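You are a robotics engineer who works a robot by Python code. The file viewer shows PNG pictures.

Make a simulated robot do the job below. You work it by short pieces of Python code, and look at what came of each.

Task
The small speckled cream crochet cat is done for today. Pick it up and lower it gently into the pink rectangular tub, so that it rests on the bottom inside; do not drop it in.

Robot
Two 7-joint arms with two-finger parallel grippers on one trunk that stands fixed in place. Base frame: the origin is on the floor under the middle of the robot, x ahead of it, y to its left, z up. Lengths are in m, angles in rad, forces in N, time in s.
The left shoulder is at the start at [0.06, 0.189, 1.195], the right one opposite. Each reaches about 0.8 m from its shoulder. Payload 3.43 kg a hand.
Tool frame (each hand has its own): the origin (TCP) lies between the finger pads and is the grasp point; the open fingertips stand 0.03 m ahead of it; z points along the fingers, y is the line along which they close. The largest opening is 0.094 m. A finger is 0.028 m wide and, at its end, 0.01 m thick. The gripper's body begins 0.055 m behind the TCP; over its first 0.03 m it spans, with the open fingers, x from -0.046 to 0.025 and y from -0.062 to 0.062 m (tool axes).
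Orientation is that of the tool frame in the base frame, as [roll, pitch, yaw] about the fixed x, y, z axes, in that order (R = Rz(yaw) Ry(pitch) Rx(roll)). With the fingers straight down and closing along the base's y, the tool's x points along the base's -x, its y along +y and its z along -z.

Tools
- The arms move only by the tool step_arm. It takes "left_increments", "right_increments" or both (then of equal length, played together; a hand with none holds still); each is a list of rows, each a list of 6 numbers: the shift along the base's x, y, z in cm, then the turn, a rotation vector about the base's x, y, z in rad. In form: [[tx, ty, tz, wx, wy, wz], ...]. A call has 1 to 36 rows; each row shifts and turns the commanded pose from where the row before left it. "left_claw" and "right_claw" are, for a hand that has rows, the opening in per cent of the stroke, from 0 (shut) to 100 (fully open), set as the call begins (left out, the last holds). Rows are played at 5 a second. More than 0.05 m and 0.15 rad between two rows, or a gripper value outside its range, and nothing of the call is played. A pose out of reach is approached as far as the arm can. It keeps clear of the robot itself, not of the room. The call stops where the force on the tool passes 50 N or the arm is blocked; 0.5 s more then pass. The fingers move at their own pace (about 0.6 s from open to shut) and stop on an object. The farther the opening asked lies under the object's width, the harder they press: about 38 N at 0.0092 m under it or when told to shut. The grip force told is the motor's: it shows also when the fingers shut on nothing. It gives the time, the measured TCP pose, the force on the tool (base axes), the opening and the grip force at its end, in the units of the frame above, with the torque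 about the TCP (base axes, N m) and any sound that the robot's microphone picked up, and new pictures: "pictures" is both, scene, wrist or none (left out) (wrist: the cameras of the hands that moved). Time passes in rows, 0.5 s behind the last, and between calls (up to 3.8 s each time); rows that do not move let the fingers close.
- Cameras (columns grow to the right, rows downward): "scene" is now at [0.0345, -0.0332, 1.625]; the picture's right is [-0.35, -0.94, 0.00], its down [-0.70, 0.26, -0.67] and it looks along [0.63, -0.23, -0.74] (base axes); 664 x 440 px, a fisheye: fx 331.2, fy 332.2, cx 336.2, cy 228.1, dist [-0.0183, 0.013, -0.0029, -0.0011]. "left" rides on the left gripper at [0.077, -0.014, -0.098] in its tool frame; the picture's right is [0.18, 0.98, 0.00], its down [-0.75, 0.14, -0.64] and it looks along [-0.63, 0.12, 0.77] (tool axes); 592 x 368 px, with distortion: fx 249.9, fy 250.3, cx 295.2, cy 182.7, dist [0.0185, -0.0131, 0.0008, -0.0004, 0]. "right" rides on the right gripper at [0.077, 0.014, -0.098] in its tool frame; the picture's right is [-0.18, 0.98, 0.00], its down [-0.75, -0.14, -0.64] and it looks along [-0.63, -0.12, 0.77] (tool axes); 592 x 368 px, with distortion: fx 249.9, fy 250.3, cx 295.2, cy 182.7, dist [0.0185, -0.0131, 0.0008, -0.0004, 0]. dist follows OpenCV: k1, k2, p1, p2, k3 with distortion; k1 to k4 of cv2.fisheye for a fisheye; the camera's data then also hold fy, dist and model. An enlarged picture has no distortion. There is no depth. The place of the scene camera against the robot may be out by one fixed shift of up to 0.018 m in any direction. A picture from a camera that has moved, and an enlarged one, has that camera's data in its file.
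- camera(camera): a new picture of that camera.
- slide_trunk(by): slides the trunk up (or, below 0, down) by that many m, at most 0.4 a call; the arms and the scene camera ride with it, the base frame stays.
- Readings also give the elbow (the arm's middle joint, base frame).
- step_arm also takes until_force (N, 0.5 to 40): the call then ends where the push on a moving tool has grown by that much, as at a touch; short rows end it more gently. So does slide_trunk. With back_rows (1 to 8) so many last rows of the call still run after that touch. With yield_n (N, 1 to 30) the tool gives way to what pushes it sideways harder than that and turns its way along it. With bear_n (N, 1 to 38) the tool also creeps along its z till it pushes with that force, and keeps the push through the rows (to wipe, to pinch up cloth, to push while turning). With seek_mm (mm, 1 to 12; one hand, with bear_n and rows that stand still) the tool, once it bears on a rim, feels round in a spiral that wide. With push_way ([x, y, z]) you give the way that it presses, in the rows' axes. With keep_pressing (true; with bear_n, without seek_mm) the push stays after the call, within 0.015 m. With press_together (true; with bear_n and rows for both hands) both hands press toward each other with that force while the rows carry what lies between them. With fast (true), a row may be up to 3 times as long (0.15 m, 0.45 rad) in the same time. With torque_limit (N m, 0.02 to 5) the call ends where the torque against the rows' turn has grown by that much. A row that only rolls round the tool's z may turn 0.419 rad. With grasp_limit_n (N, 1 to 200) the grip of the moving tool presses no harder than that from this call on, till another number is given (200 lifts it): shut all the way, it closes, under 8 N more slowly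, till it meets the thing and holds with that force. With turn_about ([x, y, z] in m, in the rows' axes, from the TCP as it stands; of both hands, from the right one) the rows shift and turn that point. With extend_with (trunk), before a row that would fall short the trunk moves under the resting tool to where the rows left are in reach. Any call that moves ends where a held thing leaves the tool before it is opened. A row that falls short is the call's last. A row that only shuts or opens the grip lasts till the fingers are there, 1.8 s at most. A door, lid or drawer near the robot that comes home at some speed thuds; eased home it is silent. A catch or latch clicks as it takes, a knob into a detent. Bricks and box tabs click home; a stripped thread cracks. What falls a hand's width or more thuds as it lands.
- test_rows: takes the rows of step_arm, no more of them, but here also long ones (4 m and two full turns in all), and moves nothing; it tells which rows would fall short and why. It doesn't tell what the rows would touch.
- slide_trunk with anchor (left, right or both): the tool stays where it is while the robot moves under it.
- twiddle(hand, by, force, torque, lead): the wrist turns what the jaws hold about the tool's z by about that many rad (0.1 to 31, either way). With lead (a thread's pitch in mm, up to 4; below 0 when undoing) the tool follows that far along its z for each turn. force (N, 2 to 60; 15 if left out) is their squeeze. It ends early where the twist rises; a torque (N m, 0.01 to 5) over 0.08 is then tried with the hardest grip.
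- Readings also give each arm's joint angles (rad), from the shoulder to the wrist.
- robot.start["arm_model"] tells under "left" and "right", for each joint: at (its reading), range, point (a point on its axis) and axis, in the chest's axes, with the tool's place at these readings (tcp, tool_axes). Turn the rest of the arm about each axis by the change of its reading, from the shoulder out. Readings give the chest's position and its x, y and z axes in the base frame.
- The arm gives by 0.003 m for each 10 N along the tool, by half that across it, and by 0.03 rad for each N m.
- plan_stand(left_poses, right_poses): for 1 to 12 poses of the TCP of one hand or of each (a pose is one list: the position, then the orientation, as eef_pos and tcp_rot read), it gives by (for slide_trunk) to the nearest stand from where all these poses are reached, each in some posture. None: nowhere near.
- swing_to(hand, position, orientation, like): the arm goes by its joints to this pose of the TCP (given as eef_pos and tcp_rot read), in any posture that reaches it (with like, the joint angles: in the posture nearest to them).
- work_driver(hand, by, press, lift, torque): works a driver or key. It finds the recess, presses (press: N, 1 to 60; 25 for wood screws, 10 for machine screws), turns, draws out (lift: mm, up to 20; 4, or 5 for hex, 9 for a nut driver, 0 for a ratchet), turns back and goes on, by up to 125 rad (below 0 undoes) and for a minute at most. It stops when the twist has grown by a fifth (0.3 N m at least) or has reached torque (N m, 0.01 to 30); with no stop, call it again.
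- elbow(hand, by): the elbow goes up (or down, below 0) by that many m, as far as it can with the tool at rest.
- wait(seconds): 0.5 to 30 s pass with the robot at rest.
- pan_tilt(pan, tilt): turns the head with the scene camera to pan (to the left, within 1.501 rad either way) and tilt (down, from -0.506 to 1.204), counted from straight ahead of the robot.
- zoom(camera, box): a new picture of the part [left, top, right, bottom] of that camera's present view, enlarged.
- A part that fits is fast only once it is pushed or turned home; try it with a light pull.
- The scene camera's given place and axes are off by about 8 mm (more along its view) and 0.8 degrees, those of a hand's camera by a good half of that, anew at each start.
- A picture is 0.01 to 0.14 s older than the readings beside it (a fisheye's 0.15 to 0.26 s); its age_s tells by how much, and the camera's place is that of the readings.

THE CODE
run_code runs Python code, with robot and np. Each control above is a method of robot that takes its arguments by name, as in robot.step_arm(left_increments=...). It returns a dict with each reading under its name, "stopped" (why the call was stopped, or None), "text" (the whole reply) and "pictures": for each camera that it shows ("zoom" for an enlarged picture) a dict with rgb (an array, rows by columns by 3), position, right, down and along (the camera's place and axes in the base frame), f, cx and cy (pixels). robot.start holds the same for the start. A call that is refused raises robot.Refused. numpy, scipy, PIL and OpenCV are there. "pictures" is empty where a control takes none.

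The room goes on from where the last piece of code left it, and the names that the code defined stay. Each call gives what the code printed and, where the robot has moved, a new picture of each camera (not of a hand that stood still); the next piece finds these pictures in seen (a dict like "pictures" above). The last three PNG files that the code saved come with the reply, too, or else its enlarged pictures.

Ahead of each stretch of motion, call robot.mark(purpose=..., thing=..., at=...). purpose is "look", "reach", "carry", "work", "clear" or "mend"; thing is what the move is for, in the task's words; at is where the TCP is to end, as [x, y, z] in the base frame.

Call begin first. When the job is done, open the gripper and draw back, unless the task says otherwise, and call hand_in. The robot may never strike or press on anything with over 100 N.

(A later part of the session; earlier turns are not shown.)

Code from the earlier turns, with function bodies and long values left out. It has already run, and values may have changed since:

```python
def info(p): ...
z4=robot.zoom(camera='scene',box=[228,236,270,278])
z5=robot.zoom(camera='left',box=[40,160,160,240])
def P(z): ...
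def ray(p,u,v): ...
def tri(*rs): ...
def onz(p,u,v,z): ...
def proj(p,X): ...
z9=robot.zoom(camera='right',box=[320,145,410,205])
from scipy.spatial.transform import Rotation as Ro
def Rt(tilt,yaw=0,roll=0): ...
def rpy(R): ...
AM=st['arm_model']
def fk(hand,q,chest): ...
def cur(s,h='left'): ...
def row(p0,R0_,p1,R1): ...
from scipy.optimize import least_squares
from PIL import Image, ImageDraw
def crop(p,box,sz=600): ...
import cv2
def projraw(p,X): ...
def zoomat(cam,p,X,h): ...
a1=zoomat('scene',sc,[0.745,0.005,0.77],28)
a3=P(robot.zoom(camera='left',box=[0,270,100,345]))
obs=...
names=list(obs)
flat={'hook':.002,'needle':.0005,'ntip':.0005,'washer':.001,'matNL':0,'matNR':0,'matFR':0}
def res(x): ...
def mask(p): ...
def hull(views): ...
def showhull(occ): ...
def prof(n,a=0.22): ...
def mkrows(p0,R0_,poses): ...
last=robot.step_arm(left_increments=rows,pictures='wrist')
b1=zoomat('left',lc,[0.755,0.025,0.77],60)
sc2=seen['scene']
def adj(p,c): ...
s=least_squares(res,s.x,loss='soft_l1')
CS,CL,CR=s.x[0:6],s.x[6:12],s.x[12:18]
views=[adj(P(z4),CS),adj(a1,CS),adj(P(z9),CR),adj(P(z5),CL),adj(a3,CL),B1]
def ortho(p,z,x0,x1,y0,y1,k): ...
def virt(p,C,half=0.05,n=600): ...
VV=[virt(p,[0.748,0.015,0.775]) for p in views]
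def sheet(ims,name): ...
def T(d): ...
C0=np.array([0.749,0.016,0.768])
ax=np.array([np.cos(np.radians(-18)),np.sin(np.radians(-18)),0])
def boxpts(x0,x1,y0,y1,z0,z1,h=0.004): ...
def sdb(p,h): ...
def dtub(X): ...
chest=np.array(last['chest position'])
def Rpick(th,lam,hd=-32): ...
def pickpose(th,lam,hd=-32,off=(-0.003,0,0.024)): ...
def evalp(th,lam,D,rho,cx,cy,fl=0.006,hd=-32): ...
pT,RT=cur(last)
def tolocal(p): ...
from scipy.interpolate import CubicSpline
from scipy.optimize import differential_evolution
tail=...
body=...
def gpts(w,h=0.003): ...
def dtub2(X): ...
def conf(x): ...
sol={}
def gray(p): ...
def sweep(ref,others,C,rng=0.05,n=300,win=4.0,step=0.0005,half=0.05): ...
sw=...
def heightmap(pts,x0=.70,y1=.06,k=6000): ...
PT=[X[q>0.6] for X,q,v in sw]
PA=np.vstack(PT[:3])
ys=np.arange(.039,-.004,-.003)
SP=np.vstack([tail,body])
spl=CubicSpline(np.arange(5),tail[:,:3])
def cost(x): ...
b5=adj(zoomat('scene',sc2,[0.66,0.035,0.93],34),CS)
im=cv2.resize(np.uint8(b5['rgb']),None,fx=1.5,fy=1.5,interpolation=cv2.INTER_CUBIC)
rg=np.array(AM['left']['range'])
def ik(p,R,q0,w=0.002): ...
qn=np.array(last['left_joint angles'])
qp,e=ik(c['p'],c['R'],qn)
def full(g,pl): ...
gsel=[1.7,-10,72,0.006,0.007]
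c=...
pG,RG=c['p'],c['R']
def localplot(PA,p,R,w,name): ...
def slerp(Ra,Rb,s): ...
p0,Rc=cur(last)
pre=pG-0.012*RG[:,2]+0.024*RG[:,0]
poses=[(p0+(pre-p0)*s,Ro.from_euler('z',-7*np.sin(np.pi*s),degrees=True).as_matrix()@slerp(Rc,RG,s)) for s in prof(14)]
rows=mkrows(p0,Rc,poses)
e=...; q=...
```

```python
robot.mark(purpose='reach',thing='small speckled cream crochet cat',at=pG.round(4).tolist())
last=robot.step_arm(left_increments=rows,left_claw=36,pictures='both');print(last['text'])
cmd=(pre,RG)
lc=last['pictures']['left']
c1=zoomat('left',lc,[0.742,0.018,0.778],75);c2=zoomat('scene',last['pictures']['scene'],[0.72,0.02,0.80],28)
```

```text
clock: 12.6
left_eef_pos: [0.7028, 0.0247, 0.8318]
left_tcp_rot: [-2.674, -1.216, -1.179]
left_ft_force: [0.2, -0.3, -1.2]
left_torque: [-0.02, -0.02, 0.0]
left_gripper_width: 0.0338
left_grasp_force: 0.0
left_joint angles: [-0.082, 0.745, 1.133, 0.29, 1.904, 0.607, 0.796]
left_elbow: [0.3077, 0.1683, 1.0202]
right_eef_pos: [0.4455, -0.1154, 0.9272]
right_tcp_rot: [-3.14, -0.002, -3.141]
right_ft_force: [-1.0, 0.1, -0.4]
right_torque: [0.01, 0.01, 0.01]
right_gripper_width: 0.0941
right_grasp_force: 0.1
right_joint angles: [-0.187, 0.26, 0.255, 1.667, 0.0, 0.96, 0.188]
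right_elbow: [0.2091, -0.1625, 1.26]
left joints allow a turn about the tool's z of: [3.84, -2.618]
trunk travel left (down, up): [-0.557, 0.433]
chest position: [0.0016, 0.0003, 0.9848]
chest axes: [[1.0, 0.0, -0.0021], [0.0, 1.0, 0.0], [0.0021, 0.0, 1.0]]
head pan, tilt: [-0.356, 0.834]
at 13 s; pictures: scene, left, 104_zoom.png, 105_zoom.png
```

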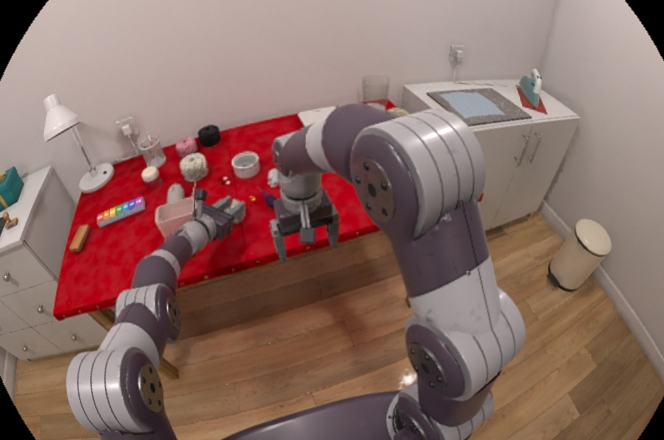

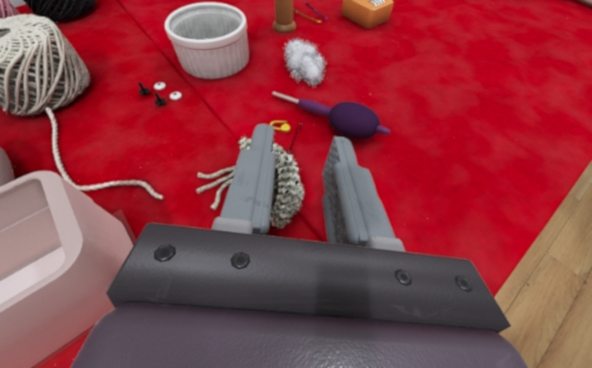

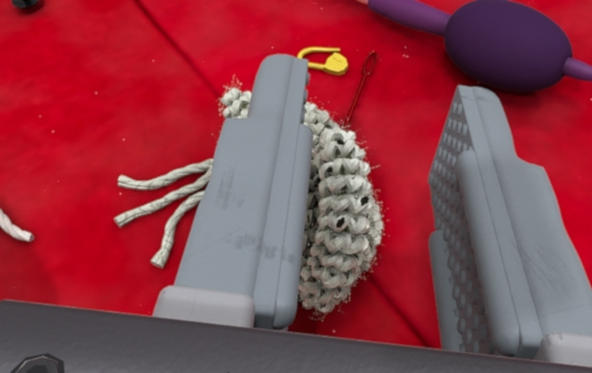

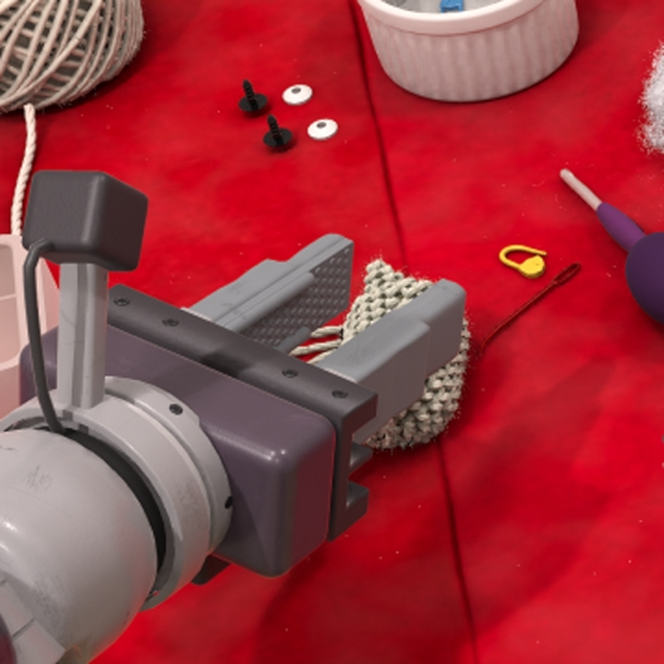

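```python
C1,C2=adj(c1,CL),adj(c2,CS);pT,RT=cur(last)
SPK={'A':[0.7197,0.0132,0.7966],'B':[0.7185,0.0221,0.7962],'C':[0.7359,0.0079,0.8033],'D':[0.7317,0.0154,0.7996]}
for k,uv,uv5 in (('A',(363,201),(303,467)),('B',(340,223),(242,474)),('C',(340,141),(345,352)),('D',(330,171),(287,386))):
    print(k,proj(C1,SPK[k]),uv,tri(ray(C1,*uv),ray(VV[5],*uv5)))
for n,uv in (('w1',(120,182)),('w2',(116,221)),('w3',(157,264)),('needle',(374,52))):
    i=names.index(n);print(n,proj(C1,s.x[19+3*i:22+3*i]),uv)
for sg in (-1,1): print('tip',proj(C2,pT+RT@[.013,sg*.0169,.03]),proj(C2,pT+RT@[-.013,sg*.0169,.03]),proj(C1,pT+RT@[.013,sg*.0169,.03]),proj(C1,pT+RT@[-.013,sg*.0169,.03]))
print('ear',proj(C2,[0.7868,0.0139,0.783]),'rot err',Ro.from_matrix(RT@RG.T).as_rotvec())
```

```text
A [365.6 209.2] (363, 201) (array([0.7198, 0.0137, 0.8009]), [0.0004, 0.0004])
B [342.6 230.7] (340, 223) (array([0.7187, 0.0225, 0.8002]), [0.0002, 0.0002])
C [343.8 147. ] (340, 141) (array([0.7363, 0.0078, 0.8053]), [0.0009, 0.0009])
D [331.8 178.5] (330, 171) (array([0.7312, 0.0158, 0.8039]), [0.0004, 0.0004])
w1 [123.5 188.4] (120, 182)
w2 [119.4 228.7] (116, 221)
w3 [158.2 271.5] (157, 264)
needle [375.4  58.6] (374, 52)
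tip [357.8 235.5] [352.6 298.8] [313.7  65.3] [299.8 157.4]
tip [443.4 270.6] [436.7 333.7] [457.5  89.1] [429.5 176.5]
ear [378.  260.4] rot err [ 0.00333481  0.00394047 -0.00654813]
at 13 s; pictures: none, as the robot has not moved
```

```python
for n,uv in (('w1',(120,182)),('w2',(116,221)),('w3',(157,264)),('needle',(374,52))): obs[n].append(('L',c1,*uv))
obs['hook']+= [('L',lc,273,94.5),('S',c2,563,172)];obs['washer']+=[('L',lc,175.5,96),('S',c2,322,129)];obs['needle'].append(('S',c2,580,265));obs['ear'].append(('S',c2,378,262))
obs['matNR'];obs['matFR'].append(('L',lc,122,210))
Cc=[0.748,0.015,0.775];VR=[virt(p,Cc) for p in (P(z4),a1,P(z9),P(z5),a3,b1)];cam='SSRLLL'
for k,d,uv in (('A',{0:(300,348),1:(301,316),2:(261,346),5:(303,467)},(363,201)),('B',{0:(242,353),1:(245,323),2:(205,342),3:(374,291),5:(242,474)},(340,223)),('D',{0:(293,276),1:(287,257),2:(272,273),5:(287,386)},(330,171))):
    obs[k]=[(cam[i],VR[i],*u) for i,u in d.items()]+[('L',c1,*uv)]
obs['eye']=[(cam[i],VR[i],*u) for i,u in {0:(198,225),1:(197,240),4:(143,325),5:(197,193)}.items()]
names=list(obs)
known=[('L',c1,309,59,pT+RT@[.013,-.0169,.03]),('L',c1,458,85,pT+RT@[.013,.0169,.03]),('L',c1,429,177,pT+RT@[-.013,.0169,.03]),('S',c2,356,238,pT+RT@[.013,-.0169,.03]),('S',c2,445,274,pT+RT@[.013,.0169,.03])]
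keys=sorted({tuple(np.round(o[1]['position'],4)) for v in obs.values() for o in v});NP=19+3*len(names)
def vadj(c,p,x):
    q=adj(p,x[{'S':0,'L':6,'R':12}[c]:][:6]);k=keys.index(tuple(np.round(p['position'],4)));return adj(q,x[NP+6*k:NP+6*k+6])
def res2(x):
    zt=x[18];r=[]
    def e(c,p,u,v,X,sg):
        o,d=ray(vadj(c,p,x),u,v);w=X-o;n=np.linalg.norm(w);return list(np.cross(w,d)/np.hypot(sg,n*0.8/p['f']))
    for i,n in enumerate(names):
        X=x[19+3*i:22+3*i]
        if n in flat: r.append((X[2]-zt-flat[n])/0.0007)
        for o in obs[n]: r+=e(*o,X,0.0005)
    for k in known: r+=e(*k,0.0008)
    r+=list(x[0:3]/0.009)+list(x[3:6]/0.009)+list(x[6:9]/0.003)+list(x[9:12]/0.005)+list(x[12:15]/0.003)+list(x[15:18]/0.005)
    return r+list((x[NP:].reshape(-1,6)/[.0006,.0006,.0006,.001,.001,.001]).ravel())
x0=np.r_[s.x,SPK['A'],SPK['B'],SPK['D'],[.768,.0335,.7694],np.zeros(6*len(keys))]
s2=least_squares(res2,x0,loss='soft_l1',x_scale=0.001,max_nfev=25);print(s2.cost,s2.x[:19].round(4))
for i,n in enumerate(names): print(n,s2.x[19+3*i:22+3*i].round(4),((s2.x-x0)[19+3*i:22+3*i]*1000).round(1))
print(keys);print(s2.x[NP:].reshape(-1,6).round(4))
```

```text
105.68980209495194 [ 0.0002 -0.0076 -0.0286 -0.0055 -0.0036  0.0051 -0.0035  0.0018 -0.0074  0.0103  0.0058  0.0099 -0.004  -0.0005 -0.0143  0.0041 -0.      0.0041  0.7523]
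hook [ 0.8514 -0.065   0.7539] [-1.6 -1.7  3.5]
needle [ 0.795  -0.0592  0.7525] [-2.5 -1.6  3.5]
ntip [ 0.7613 -0.0144  0.7529] [-3.2 -0.7  4.1]
washer [0.9172 0.0256 0.7533] [-0.8 -0.5  4. ]
matNL [0.7364 0.2582 0.7528] [-2.   4.4  4.5]
matNR [0.7343 0.1254 0.7525] [-3.3  2.3  4.2]
matFR [0.8111 0.1244 0.7523] [-1.5  1.9  3.9]
w1 [0.8007 0.0578 0.7544] [-3.   0.6  5.4]
w2 [0.7864 0.067  0.7542] [-3.1  0.7  5.5]
w3 [0.7629 0.0646 0.7543] [-3.3  0.6  5.4]
ear [0.7833 0.0138 0.7887] [-3.6 -0.1  5.8]
rimNL [0.7444 0.247  0.8204] [0.9 6.1 2.9]
A [0.7169 0.0161 0.8027] [-2.8  2.9  6.1]
B [0.7152 0.0251 0.8032] [-3.3  3.   7. ]
D [0.7289 0.0184 0.8062] [-2.8  3.   6.6]
eye [0.7673 0.0369 0.7737] [-0.7  3.4  4.3]
[(np.float64(0.0341), np.float64(-0.0333), np.float64(1.415)), (np.float64(0.0345), np.float64(-0.0332), np.float64(1.625)), (np.float64(0.0349), np.float64(-0.0342), np.float64(1.4156)), (np.float64(0.3483), np.float64(0.313), np.float64(1.133)), (np.float64(0.349), np.float64(0.3129), np.float64(0.9236)), (np.float64(0.3711), np.float64(-0.1006), np.float64(1.2361)), (np.float64(0.6504), np.float64(0.0704), np.float64(0.9383)), (np.float64(0.7101), np.float64(0.003), np.float64(0.9954))]
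[[-0.0001 -0.0001  0.0006 -0.0001  0.0003 -0.0021]
 [ 0.0002 -0.0001 -0.001   0.0006 -0.0002  0.0073]
 [-0.0001  0.0003  0.0001 -0.0005 -0.0001 -0.    ]
 [ 0.0002  0.     -0.0005 -0.0002 -0.0005  0.0009]
 [-0.0002  0.0001  0.0004 -0.     -0.     -0.0006]
 [-0.0001 -0.     -0.0001  0.0001 -0.      0.0001]
 [ 0.0004 -0.0012  0.0009  0.0004  0.0016  0.0001]
 [-0.0004  0.0007 -0.0025  0.0001 -0.0002 -0.0001]]
at 13 s; pictures: none, as the robot has not moved
```

```python
raw=[P(z4),a1,P(z9),P(z5),a3,b1]
def back(i,u):
    o,d=ray(VV[i],*u);return (cam[i],raw[i],*proj(views[i],o+d))
for k,d,uv in (('A',{0:(300,348),1:(301,316),2:(261,346),5:(303,467)},(363,201)),('B',{0:(242,353),1:(245,323),2:(205,342),3:(374,291),5:(242,474)},(340,223)),('D',{0:(293,276),1:(287,257),2:(272,273),5:(287,386)},(330,171))):
    obs[k]=[back(i,u) for i,u in d.items()]+[('L',c1,*uv)]
obs['eye']=[back(i,u) for i,u in {0:(198,225),1:(197,240),4:(143,325),5:(197,193)}.items()]
print(projraw(adj(lc,CL),[0.8126,0.1225,0.7483]))
s2=least_squares(res2,x0,loss='soft_l1',x_scale=0.001,max_nfev=25);print(s2.cost,s2.x[:19].round(4))
for i,n in enumerate(names): print(n,s2.x[19+3*i:22+3*i].round(4),((s2.x-x0)[19+3*i:22+3*i]*1000).round(1))
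print(s2.x[NP:].reshape(-1,6).round(4))
```

```text
[123.10034307 212.10482267]
22.80311002202859 [-0.005  -0.0022  0.0007  0.0007 -0.007   0.0047 -0.003  -0.0021 -0.0013  0.0082  0.002   0.0027  0.0003  0.0002 -0.0006  0.0032 -0.0011 -0.0021  0.749 ]
hook [ 0.8538 -0.0631  0.751 ] [0.8 0.1 0.5]
needle [ 0.7978 -0.058   0.7497] [ 0.4 -0.4  0.8]
ntip [ 0.765  -0.0138  0.7495] [ 0.6 -0.   0.7]
washer [0.9184 0.026  0.75  ] [ 0.4 -0.   0.7]
matNL [0.7388 0.2536 0.7488] [ 0.4 -0.2  0.6]
matNR [0.7381 0.1228 0.7489] [ 0.5 -0.3  0.6]
matFR [0.813  0.1224 0.749 ] [ 0.4 -0.1  0.7]
w1 [0.8045 0.0571 0.7498] [ 0.8 -0.1  0.7]
w2 [0.7905 0.0661 0.7494] [ 1.  -0.2  0.6]
w3 [0.7671 0.0635 0.7495] [ 0.9 -0.6  0.5]
ear [0.7873 0.014  0.7837] [0.5 0.  0.7]
rimNL [0.7434 0.2405 0.8187] [-0.2 -0.5  1.2]
A [0.7204 0.0129 0.7974] [ 0.7 -0.3  0.8]
B [0.7192 0.0219 0.7968] [ 0.7 -0.2  0.6]
D [0.7322 0.0152 0.8005] [ 0.5 -0.2  0.9]
eye [0.7687 0.0332 0.77  ] [ 0.7 -0.3  0.6]
[[ 0.      0.      0.0001 -0.0002  0.0001  0.    ]
 [ 0.      0.     -0.0001 -0.0001 -0.     -0.    ]
 [-0.0001 -0.      0.      0.0003 -0.0001  0.0001]
 [-0.0001 -0.0001  0.0001  0.0002 -0.0001  0.0003]
 [-0.0001  0.     -0.     -0.0001  0.0001 -0.0002]
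 [ 0.      0.     -0.      0.0001 -0.     -0.0001]
 [ 0.0003  0.001   0.0002 -0.0003  0.0003  0.    ]
 [-0.0002 -0.0008 -0.0003  0.0004 -0.0002 -0.0001]]
at 13 s; pictures: none, as the robot has not moved
```

```python
CS,CL,CR=s2.x[0:6],s2.x[6:12],s2.x[12:18];DC=np.array([.0007,-.0003,.0008])
pG2=pG+DC+RG@[.0006,-.0012,.0006]
p0,Rc=cur(last)
rows=mkrows(p0,Rc,[(p0+(pG2-p0)*t,slerp(Rc,RG,t)) for t in prof(8)])
robot.mark(purpose='reach',thing='small speckled cream crochet cat',at=pG2.round(4).tolist())
last=robot.step_arm(left_increments=rows,until_force=4,pictures='both')
def brief(r): print({k:v for k,v in r.items() if k.startswith('left') or k in('stopped','clock','chest position') or 'sound' in k})
brief(last);print(pG2)
lc=last['pictures']['left']
d1=zoomat('left',lc,[0.742,0.018,0.778],75);d2=zoomat('scene',last['pictures']['scene'],[0.72,0.02,0.80],28)
for k in 'ABD': print(k,proj(adj(d1,CL),SPK[k]+DC))
```

```text
max step 0.38 0.001
{'stopped': None, 'clock': 14.6, 'left_eef_pos': [0.7113, 0.028, 0.8068], 'left_tcp_rot': [-2.656, -1.222, -1.189], 'left_ft_force': [-0.5, 0.7, -0.4], 'left_torque': [0.0, 0.0, -0.02], 'left_gripper_width': 0.0338, 'left_grasp_force': 0.1, 'left_joint angles': [-0.077, 0.867, 1.033, 0.311, 1.976, 0.625, 0.714], 'left_elbow': [0.3189, 0.1662, 1.0053], "left joints allow a turn about the tool's z of": [3.84, -2.618], 'chest position': [0.0017, 0.0003, 0.9849]}
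[0.71044913 0.02661527 0.80679951]
A [377.7 201.4]
B [351.1 225.4]
D [338.2 165.9]
at 15 s; pictures: scene, left, 108_zoom.png, 109_zoom.png
```

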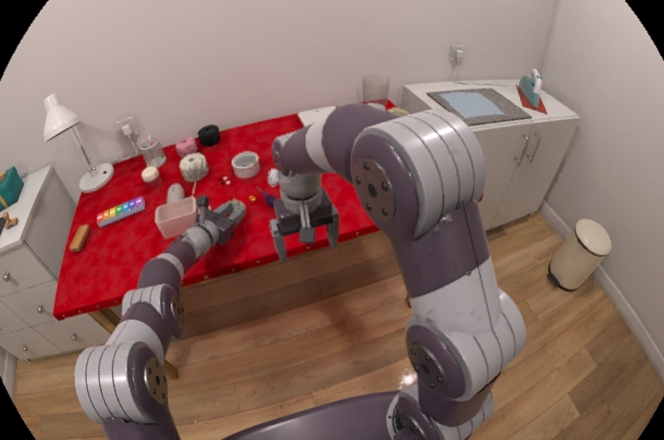

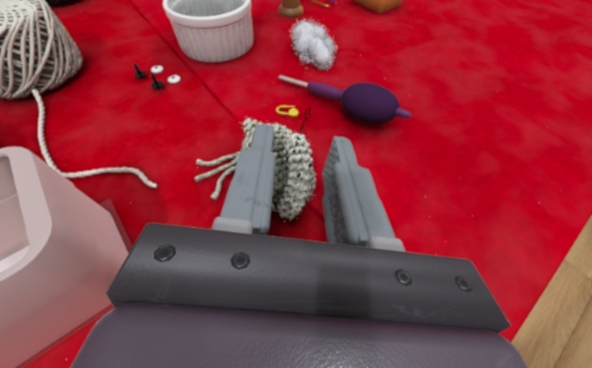

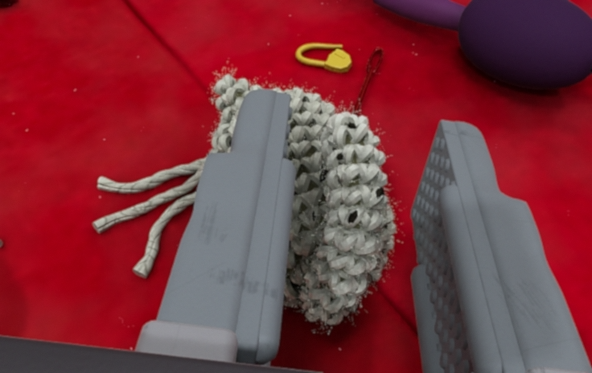

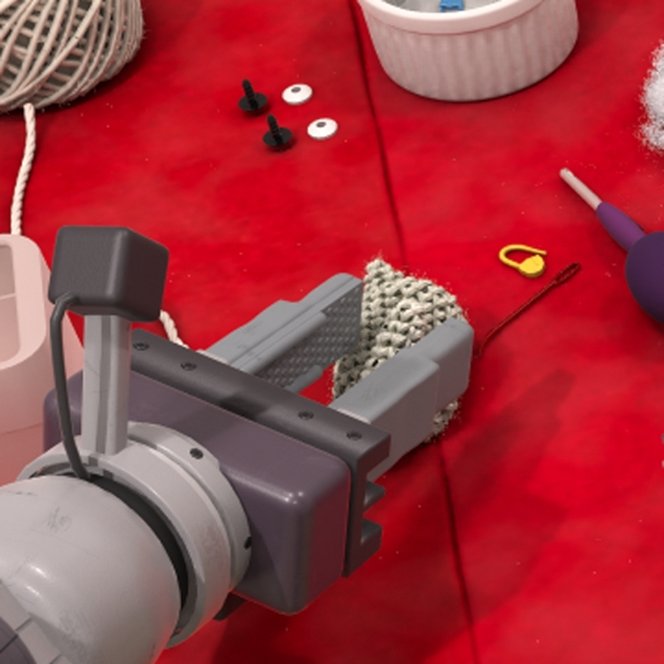

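```python
last=robot.step_arm(left_increments=[[0]*6],left_claw=0,grasp_limit_n=12,pictures='both');brief(last)
lc=last['pictures']['left']
e1=zoomat('left',lc,[0.742,0.018,0.778],75);e2=zoomat('scene',last['pictures']['scene'],[0.72,0.02,0.80],28)
for k in 'ABD': print(k,proj(adj(e1,CL),SPK[k]+DC))
```

```text
{'stopped': None, 'clock': 17.1, 'left_eef_pos': [0.711, 0.0283, 0.8067], 'left_tcp_rot': [-2.656, -1.227, -1.187], 'left_ft_force': [-0.6, 0.6, 1.0], 'left_mean force': [-0.02, 0.08, 0.55], 'left_torque': [-0.04, -0.01, -0.01], 'left_gripper_width': 0.005, 'left_grasp_force': 24.3, 'left_joint angles': [-0.077, 0.867, 1.037, 0.309, 1.979, 0.627, 0.71], 'left_elbow': [0.3189, 0.1687, 1.0034], "left joints allow a turn about the tool's z of": [3.84, -2.618], 'chest position': [0.0014, 0.0004, 0.9849]}
A [377.8 200.1]
B [351.2 223.9]
D [338.4 164.5]
at 17 s; pictures: scene, left, 112_zoom.png, 113_zoom.png
```

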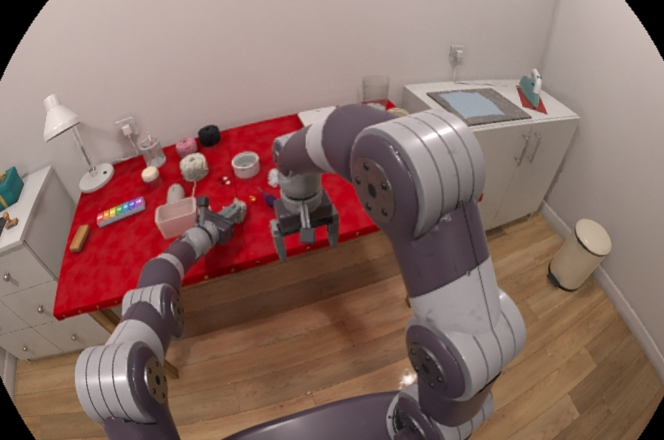

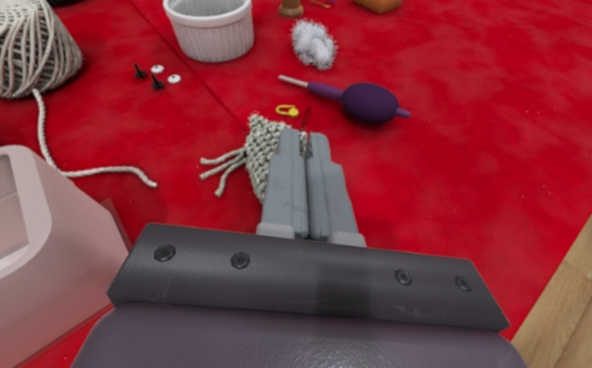

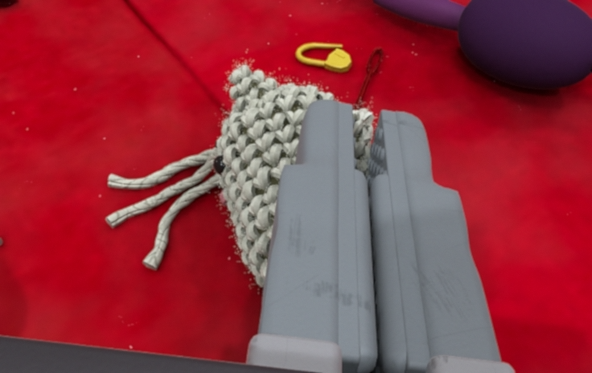

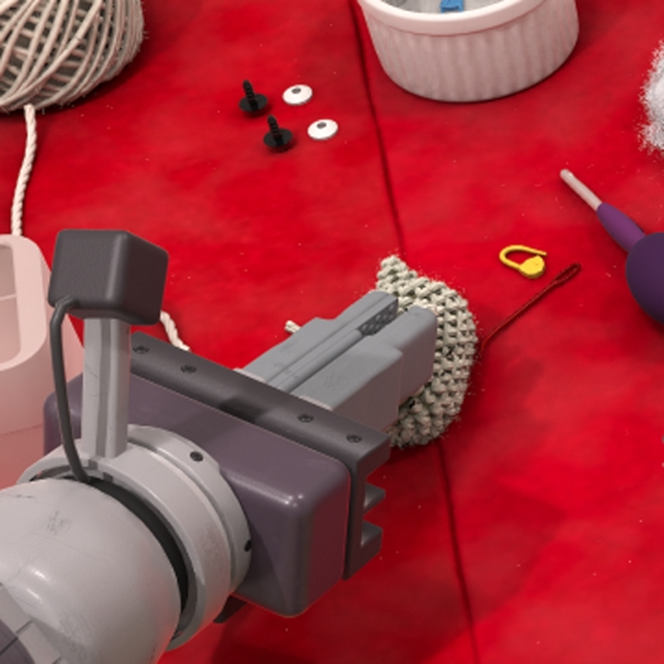

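```python
r_=robot.camera(camera='left');print(r_['text'])
e3=P(robot.zoom(camera='left',box=[235,105,355,180]))
E1,E2=adj(e1,CL),adj(e2,CS);D1,D2=adj(d1,CL),adj(d2,CS)
print('ear before',tri(ray(D1,223,79),ray(D2,378,262)),'after',tri(ray(E1,239,69),ray(E2,392,259)))
for a,b in (((100,183),(111,181)),((96,227),(108,221)),((140,274),(150,266))): print(onz(D1,*a,.75),onz(E1,*b,.75))
sheet([np.array(crop(p,b)) for p,b in ((d2,(280,235,500,455)),(e2,(280,235,500,455)),(e1,(190,50,440,300)))],'cmp.png')
```

```text
taken
ear before (array([0.7879, 0.0137, 0.7842]), [0.001, 0.001]) after (array([0.7872, 0.0084, 0.785 ]), [0.0013, 0.0013])
[0.8068 0.0554 0.75  ] [0.805  0.0523 0.75  ]
[0.7917 0.0643 0.75  ] [0.7911 0.0605 0.75  ]
[0.7682 0.0618 0.75  ] [0.7685 0.0582 0.75  ]
at 17 s; pictures: cmp.png
```

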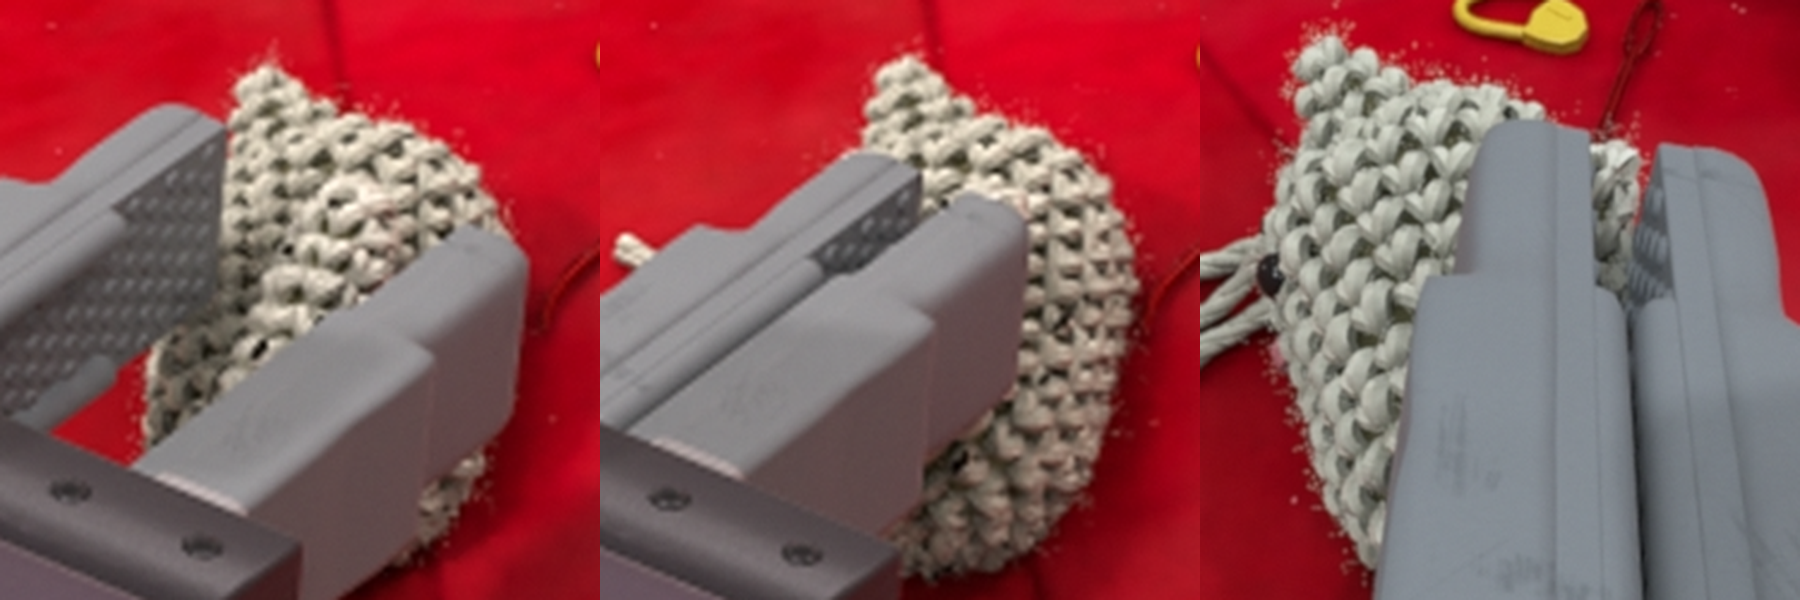

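```python
pH,RH=cur(last)
robot.mark(purpose='carry',thing='small speckled cream crochet cat',at=[0.767,0.178,0.833])
rows=mkrows(pH,RH,[(pH+np.array([0,0,0.022*t]),RH) for t in prof(5)])
last=robot.step_arm(left_increments=rows,pictures='both');print(last['text'])
lc=last['pictures']['left']
g1=zoomat('left',lc,[0.742,0.018,0.80],75);g2=zoomat('scene',last['pictures']['scene'],[0.72,0.02,0.80],28)
```

```text
max step 0.51 0.0
clock: 18.4
left_eef_pos: [0.7089, 0.0292, 0.8283]
left_tcp_rot: [-2.66, -1.222, -1.183]
left_ft_force: [0.3, 0.1, -0.2]
left_torque: [0.04, 0.01, 0.02]
left_gripper_width: 0.0066
left_grasp_force: 11.9
left_joint angles: [-0.077, 0.794, 1.047, 0.353, 1.953, 0.618, 0.744]
left_elbow: [0.3173, 0.17, 1.0207]
right_eef_pos: [0.4453, -0.1154, 0.9273]
right_tcp_rot: [-3.14, -0.002, -3.141]
right_ft_force: [-0.1, 0.2, -1.2]
right_torque: [0.01, 0.01, -0.02]
right_gripper_width: 0.0941
right_grasp_force: 0.1
right_joint angles: [-0.187, 0.257, 0.262, 1.663, 0.0, 0.96, 0.188]
right_elbow: [0.2049, -0.1613, 1.2601]
left joints allow a turn about the tool's z of: [3.84, -2.618]
trunk travel left (down, up): [-0.557, 0.433]
chest position: [0.0015, 0.0003, 0.9848]
chest axes: [[1.0, 0.0, -0.002], [0.0, 1.0, 0.0], [0.002, 0.0, 1.0]]
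head pan, tilt: [-0.356, 0.834]
at 18 s; pictures: scene, left, 118_zoom.png, 119_zoom.png
```

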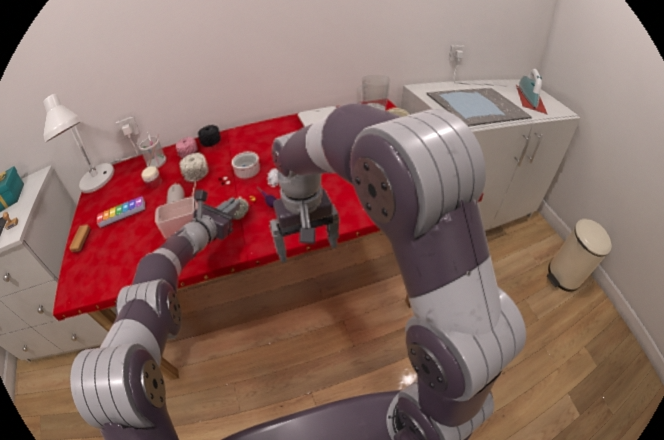

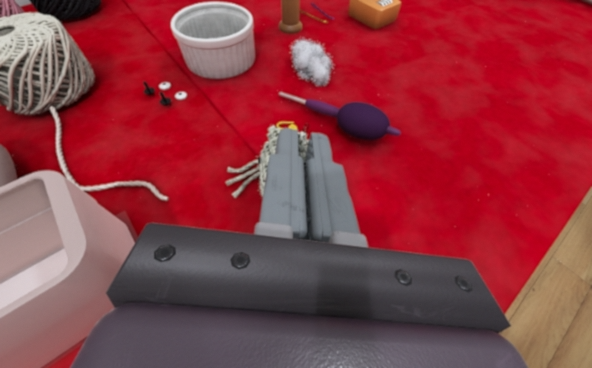

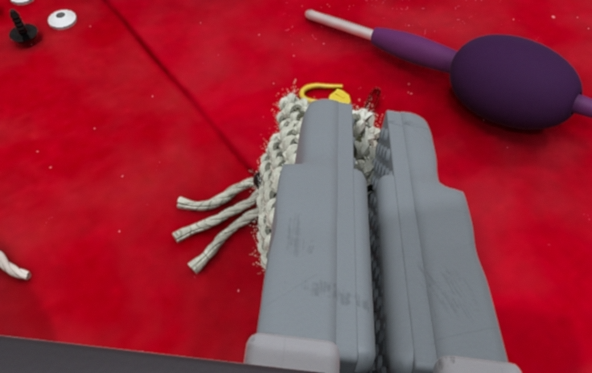

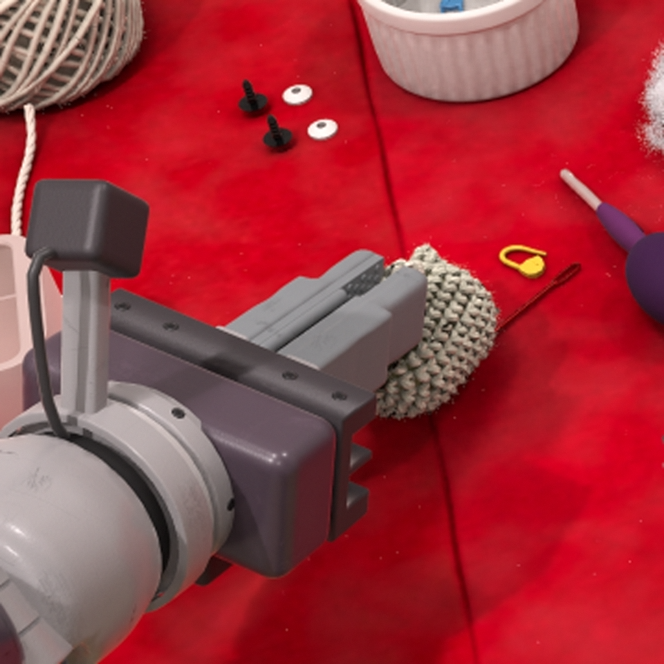

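```python
G1,G2=adj(g1,CL),adj(g2,CS)
g3=P(robot.zoom(camera='left',box=[215,115,355,203]))
rc=robot.camera(camera='right')['pictures']['right'];print(projraw(rc,[.75,0,.78]))
sheet([np.array(crop(p,b)) for p,b in ((e2,(280,235,500,455)),(g2,(300,220,520,440)),(g1,(170,60,420,310)))],'cmp.png')
print('ear',tri(ray(G1,291,97),ray(G2,424,248)))
```

```text
[397.52014464 252.33954754]
ear (array([ 0.7812, -0.0045,  0.7918]), [0.0015, 0.0015])
at 18 s; pictures: cmp.png
```

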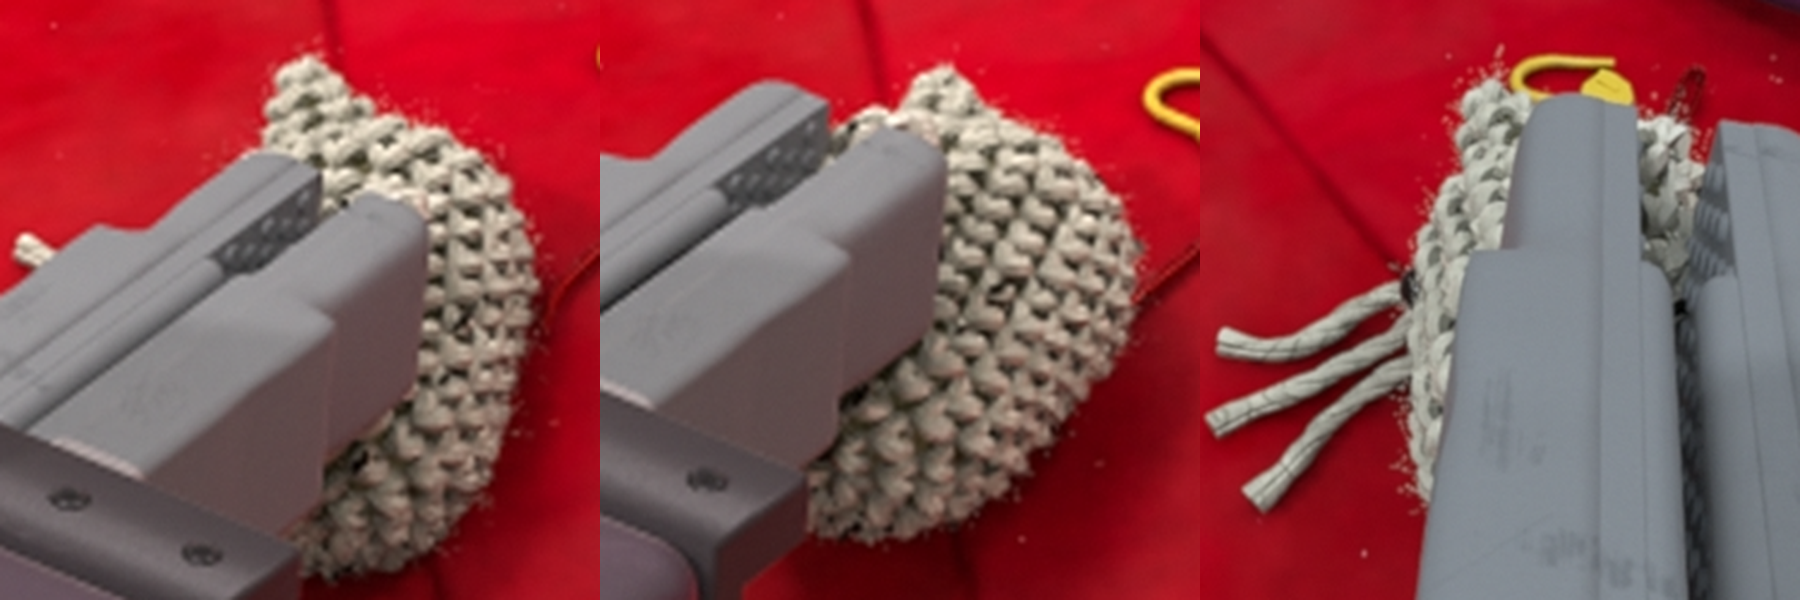

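```python
E_=T({0:(368,385),1:(385,333),2:(378,358)});F_=T({0:(272,448),1:(290,437),2:(250,437)});print(E_,F_)
MP={'ear':np.array([0.7868,0.0139,0.783]),'eye':np.array([.768,.0335,.7694]),'E':E_[0],'F':F_[0]}
def fitpose(ob,x0):
    def f(x):
        Q=Ro.from_rotvec(x[3:]);r=[]
        for k,p,u,v in ob:
            o,d=ray(p,u,v);r+=list(np.cross(x[:3]+Q.apply(MP[k]-C0)-o,d)*1000)
        return r
    o=least_squares(f,x0);Q=Ro.from_rotvec(o.x[3:]).as_matrix();a=Q@ax
    print('C',o.x[:3].round(4),'heading',np.degrees(np.arctan2(a[1],a[0])).round(1),'pitch',np.degrees(-np.arcsin(a[2])).round(1),'up',Q[:,2].round(2),'rms',np.sqrt((o.fun**2).mean()).round(2));return o.x[:3],Q
Cb,Qb=fitpose([('ear',G1,291,97),('ear',G2,424,248),('eye',G1,260,180),('E',G2,447.8,326.3),('F',G2,393.5,365.6)],np.r_[C0+[0,0,.02],0,0,0])
print((Cb+(SP[:,:3]-C0)@Qb.T).round(4),'\n rigid tail',(tail[:,:3]+DC+np.array(last['left_eef_pos'])-pH).round(4))
def overlay(p,C,Q,k=1.5):
    im=cv2.resize(np.uint8(p['rgb']),None,fx=k,fy=k,interpolation=cv2.INTER_CUBIC)
    for b in SP:
        X=C+Q@(b[:3]-C0);cv2.circle(im,tuple(int(a*k) for a in proj(p,X)),int(k*b[3]*p['f']/((X-p['position'])@p['along'])),(0,255,0),1)
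    return im
W=Image.new('RGB',(1900,1000));W.paste(Image.fromarray(overlay(G2,Cb,Qb)),(0,0));W.paste(Image.fromarray(overlay(G1,Cb,Qb)),(1000,0));W.save('ov.png')
```

```text
(array([0.7343, 0.0004, 0.7778]), [0.0053, 0.0023, 0.0034]) (array([0.7248, 0.0167, 0.7652]), [0.0016, 0.0014, 0.0004])
C [0.7406 0.009  0.7902] heading -30.2 pitch 18.8 up [ 0.22 -0.26  0.94] rms 0.71
[[ 0.7338 -0.0051  0.8171]
 [ 0.727   0.0006  0.8189]
 [ 0.7207  0.0098  0.8182]
 [ 0.7169  0.0196  0.8146]
 [ 0.7137  0.0266  0.8057]
 [ 0.7316  0.0142  0.7922]
 [ 0.7412  0.0086  0.7889]
 [ 0.7514  0.0021  0.7847]
 [ 0.7751 -0.0024  0.7929]
 [ 0.7635 -0.0119  0.7706]
 [ 0.7211  0.0094  0.7885]] 
 rigid tail [[0.7366 0.0071 0.8179]
 [0.7286 0.0111 0.8166]
 [0.7211 0.0181 0.8122]
 [0.7166 0.0256 0.8054]
 [0.7146 0.0296 0.7944]]
at 18 s; pictures: ov.png
```

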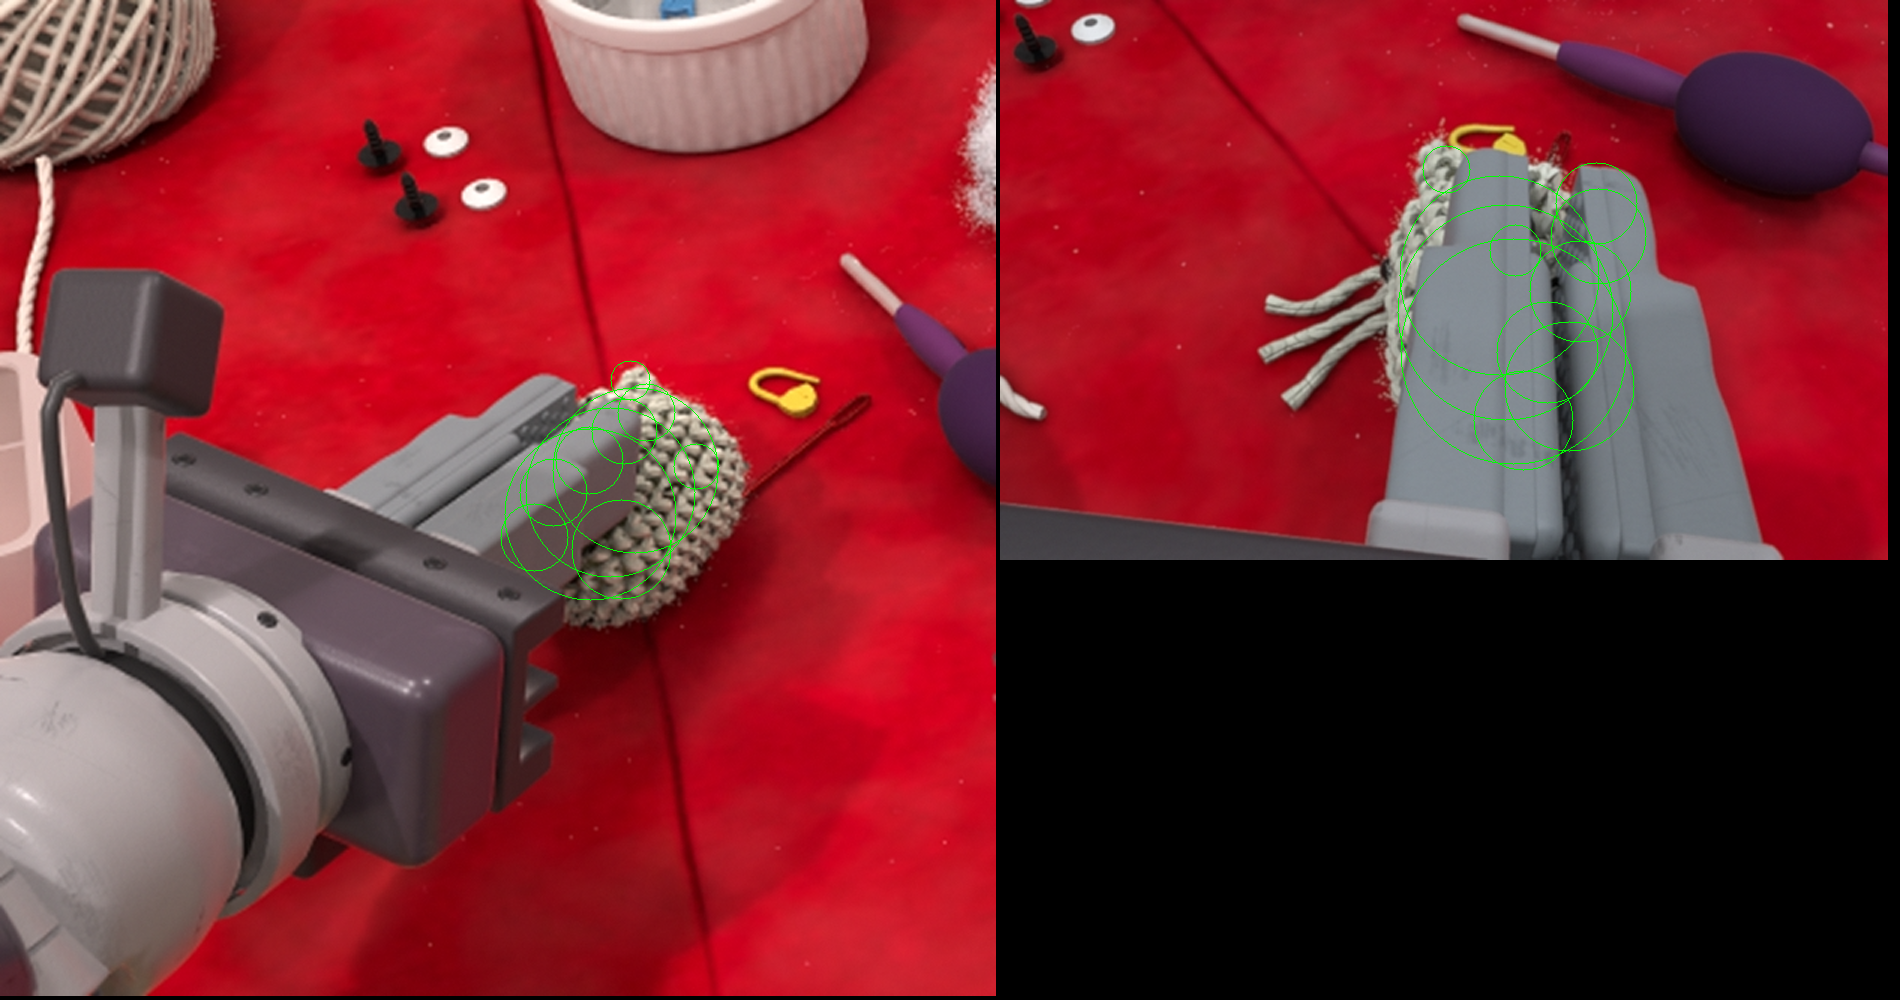

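```python
print(sw[0][0][192,184],sw[0][1][192,184],sw[0][0][224,136],sw[0][1][224,136])
print(T({1:(385,333),2:(378,358)}),[proj(VV[i],sw[0][0][192,184]) for i in (1,2)])
Xs=sw[0][0][sw[0][1]>0.6]
def surf(i,u,v):
    o,d=ray(VV[i],u,v);e=np.linalg.norm(np.cross(Xs-o,d),axis=1);return np.median(Xs[np.argsort(e)[:8]],0)
MP['E']=surf(2,378,358);MP['F']=surf(2,250,437);print(MP,surf(1,385,333))
Cb,Qb=fitpose([('ear',G1,291,97),('ear',G2,424,248),('eye',G1,260,180),('E',G2,447.8,326.3),('F',G2,393.5,365.6)],np.r_[C0+[0,0,.02],0,0,0])
print((Cb+(SP[:,:3]-C0)@Qb.T).round(4))
W=Image.new('RGB',(1900,1000));W.paste(Image.fromarray(overlay(G2,Cb,Qb)),(0,0));W.paste(Image.fromarray(overlay(G1,Cb,Qb)),(1000,0));W.save('ov.png')
```

```text
[0.73292421 0.00280639 0.77220445] 0.8158689 [0.72073498 0.01795473 0.76930652] 0.79864764
(array([ 0.7414, -0.    ,  0.7737]), [0.0007, 0.0007]) [array([368.2, 376.6]), array([344. , 394.4])]
{'ear': array([0.7868, 0.0139, 0.783 ]), 'eye': array([0.768 , 0.0335, 0.7694]), 'E': array([ 0.74184971, -0.00034857,  0.7725161 ]), 'F': array([0.72132939, 0.01534276, 0.77033136])} [0.7425199  0.00050728 0.77326361]
C [0.7429 0.0086 0.7866] heading -34.9 pitch 12.7 up [ 0.22 -0.07  0.97] rms 0.74
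[[ 0.7359  0.0005  0.8158]
 [ 0.7293  0.0067  0.8164]
 [ 0.7233  0.0158  0.8139]
 [ 0.7198  0.0247  0.8084]
 [ 0.7167  0.0299  0.7982]
 [ 0.7341  0.0144  0.7875]
 [ 0.7435  0.008   0.7854]
 [ 0.7534  0.0003  0.7826]
 [ 0.7771 -0.0031  0.7915]
 [ 0.765  -0.0165  0.7716]
 [ 0.7234  0.0093  0.7848]]
at 18 s; pictures: ov.png
```

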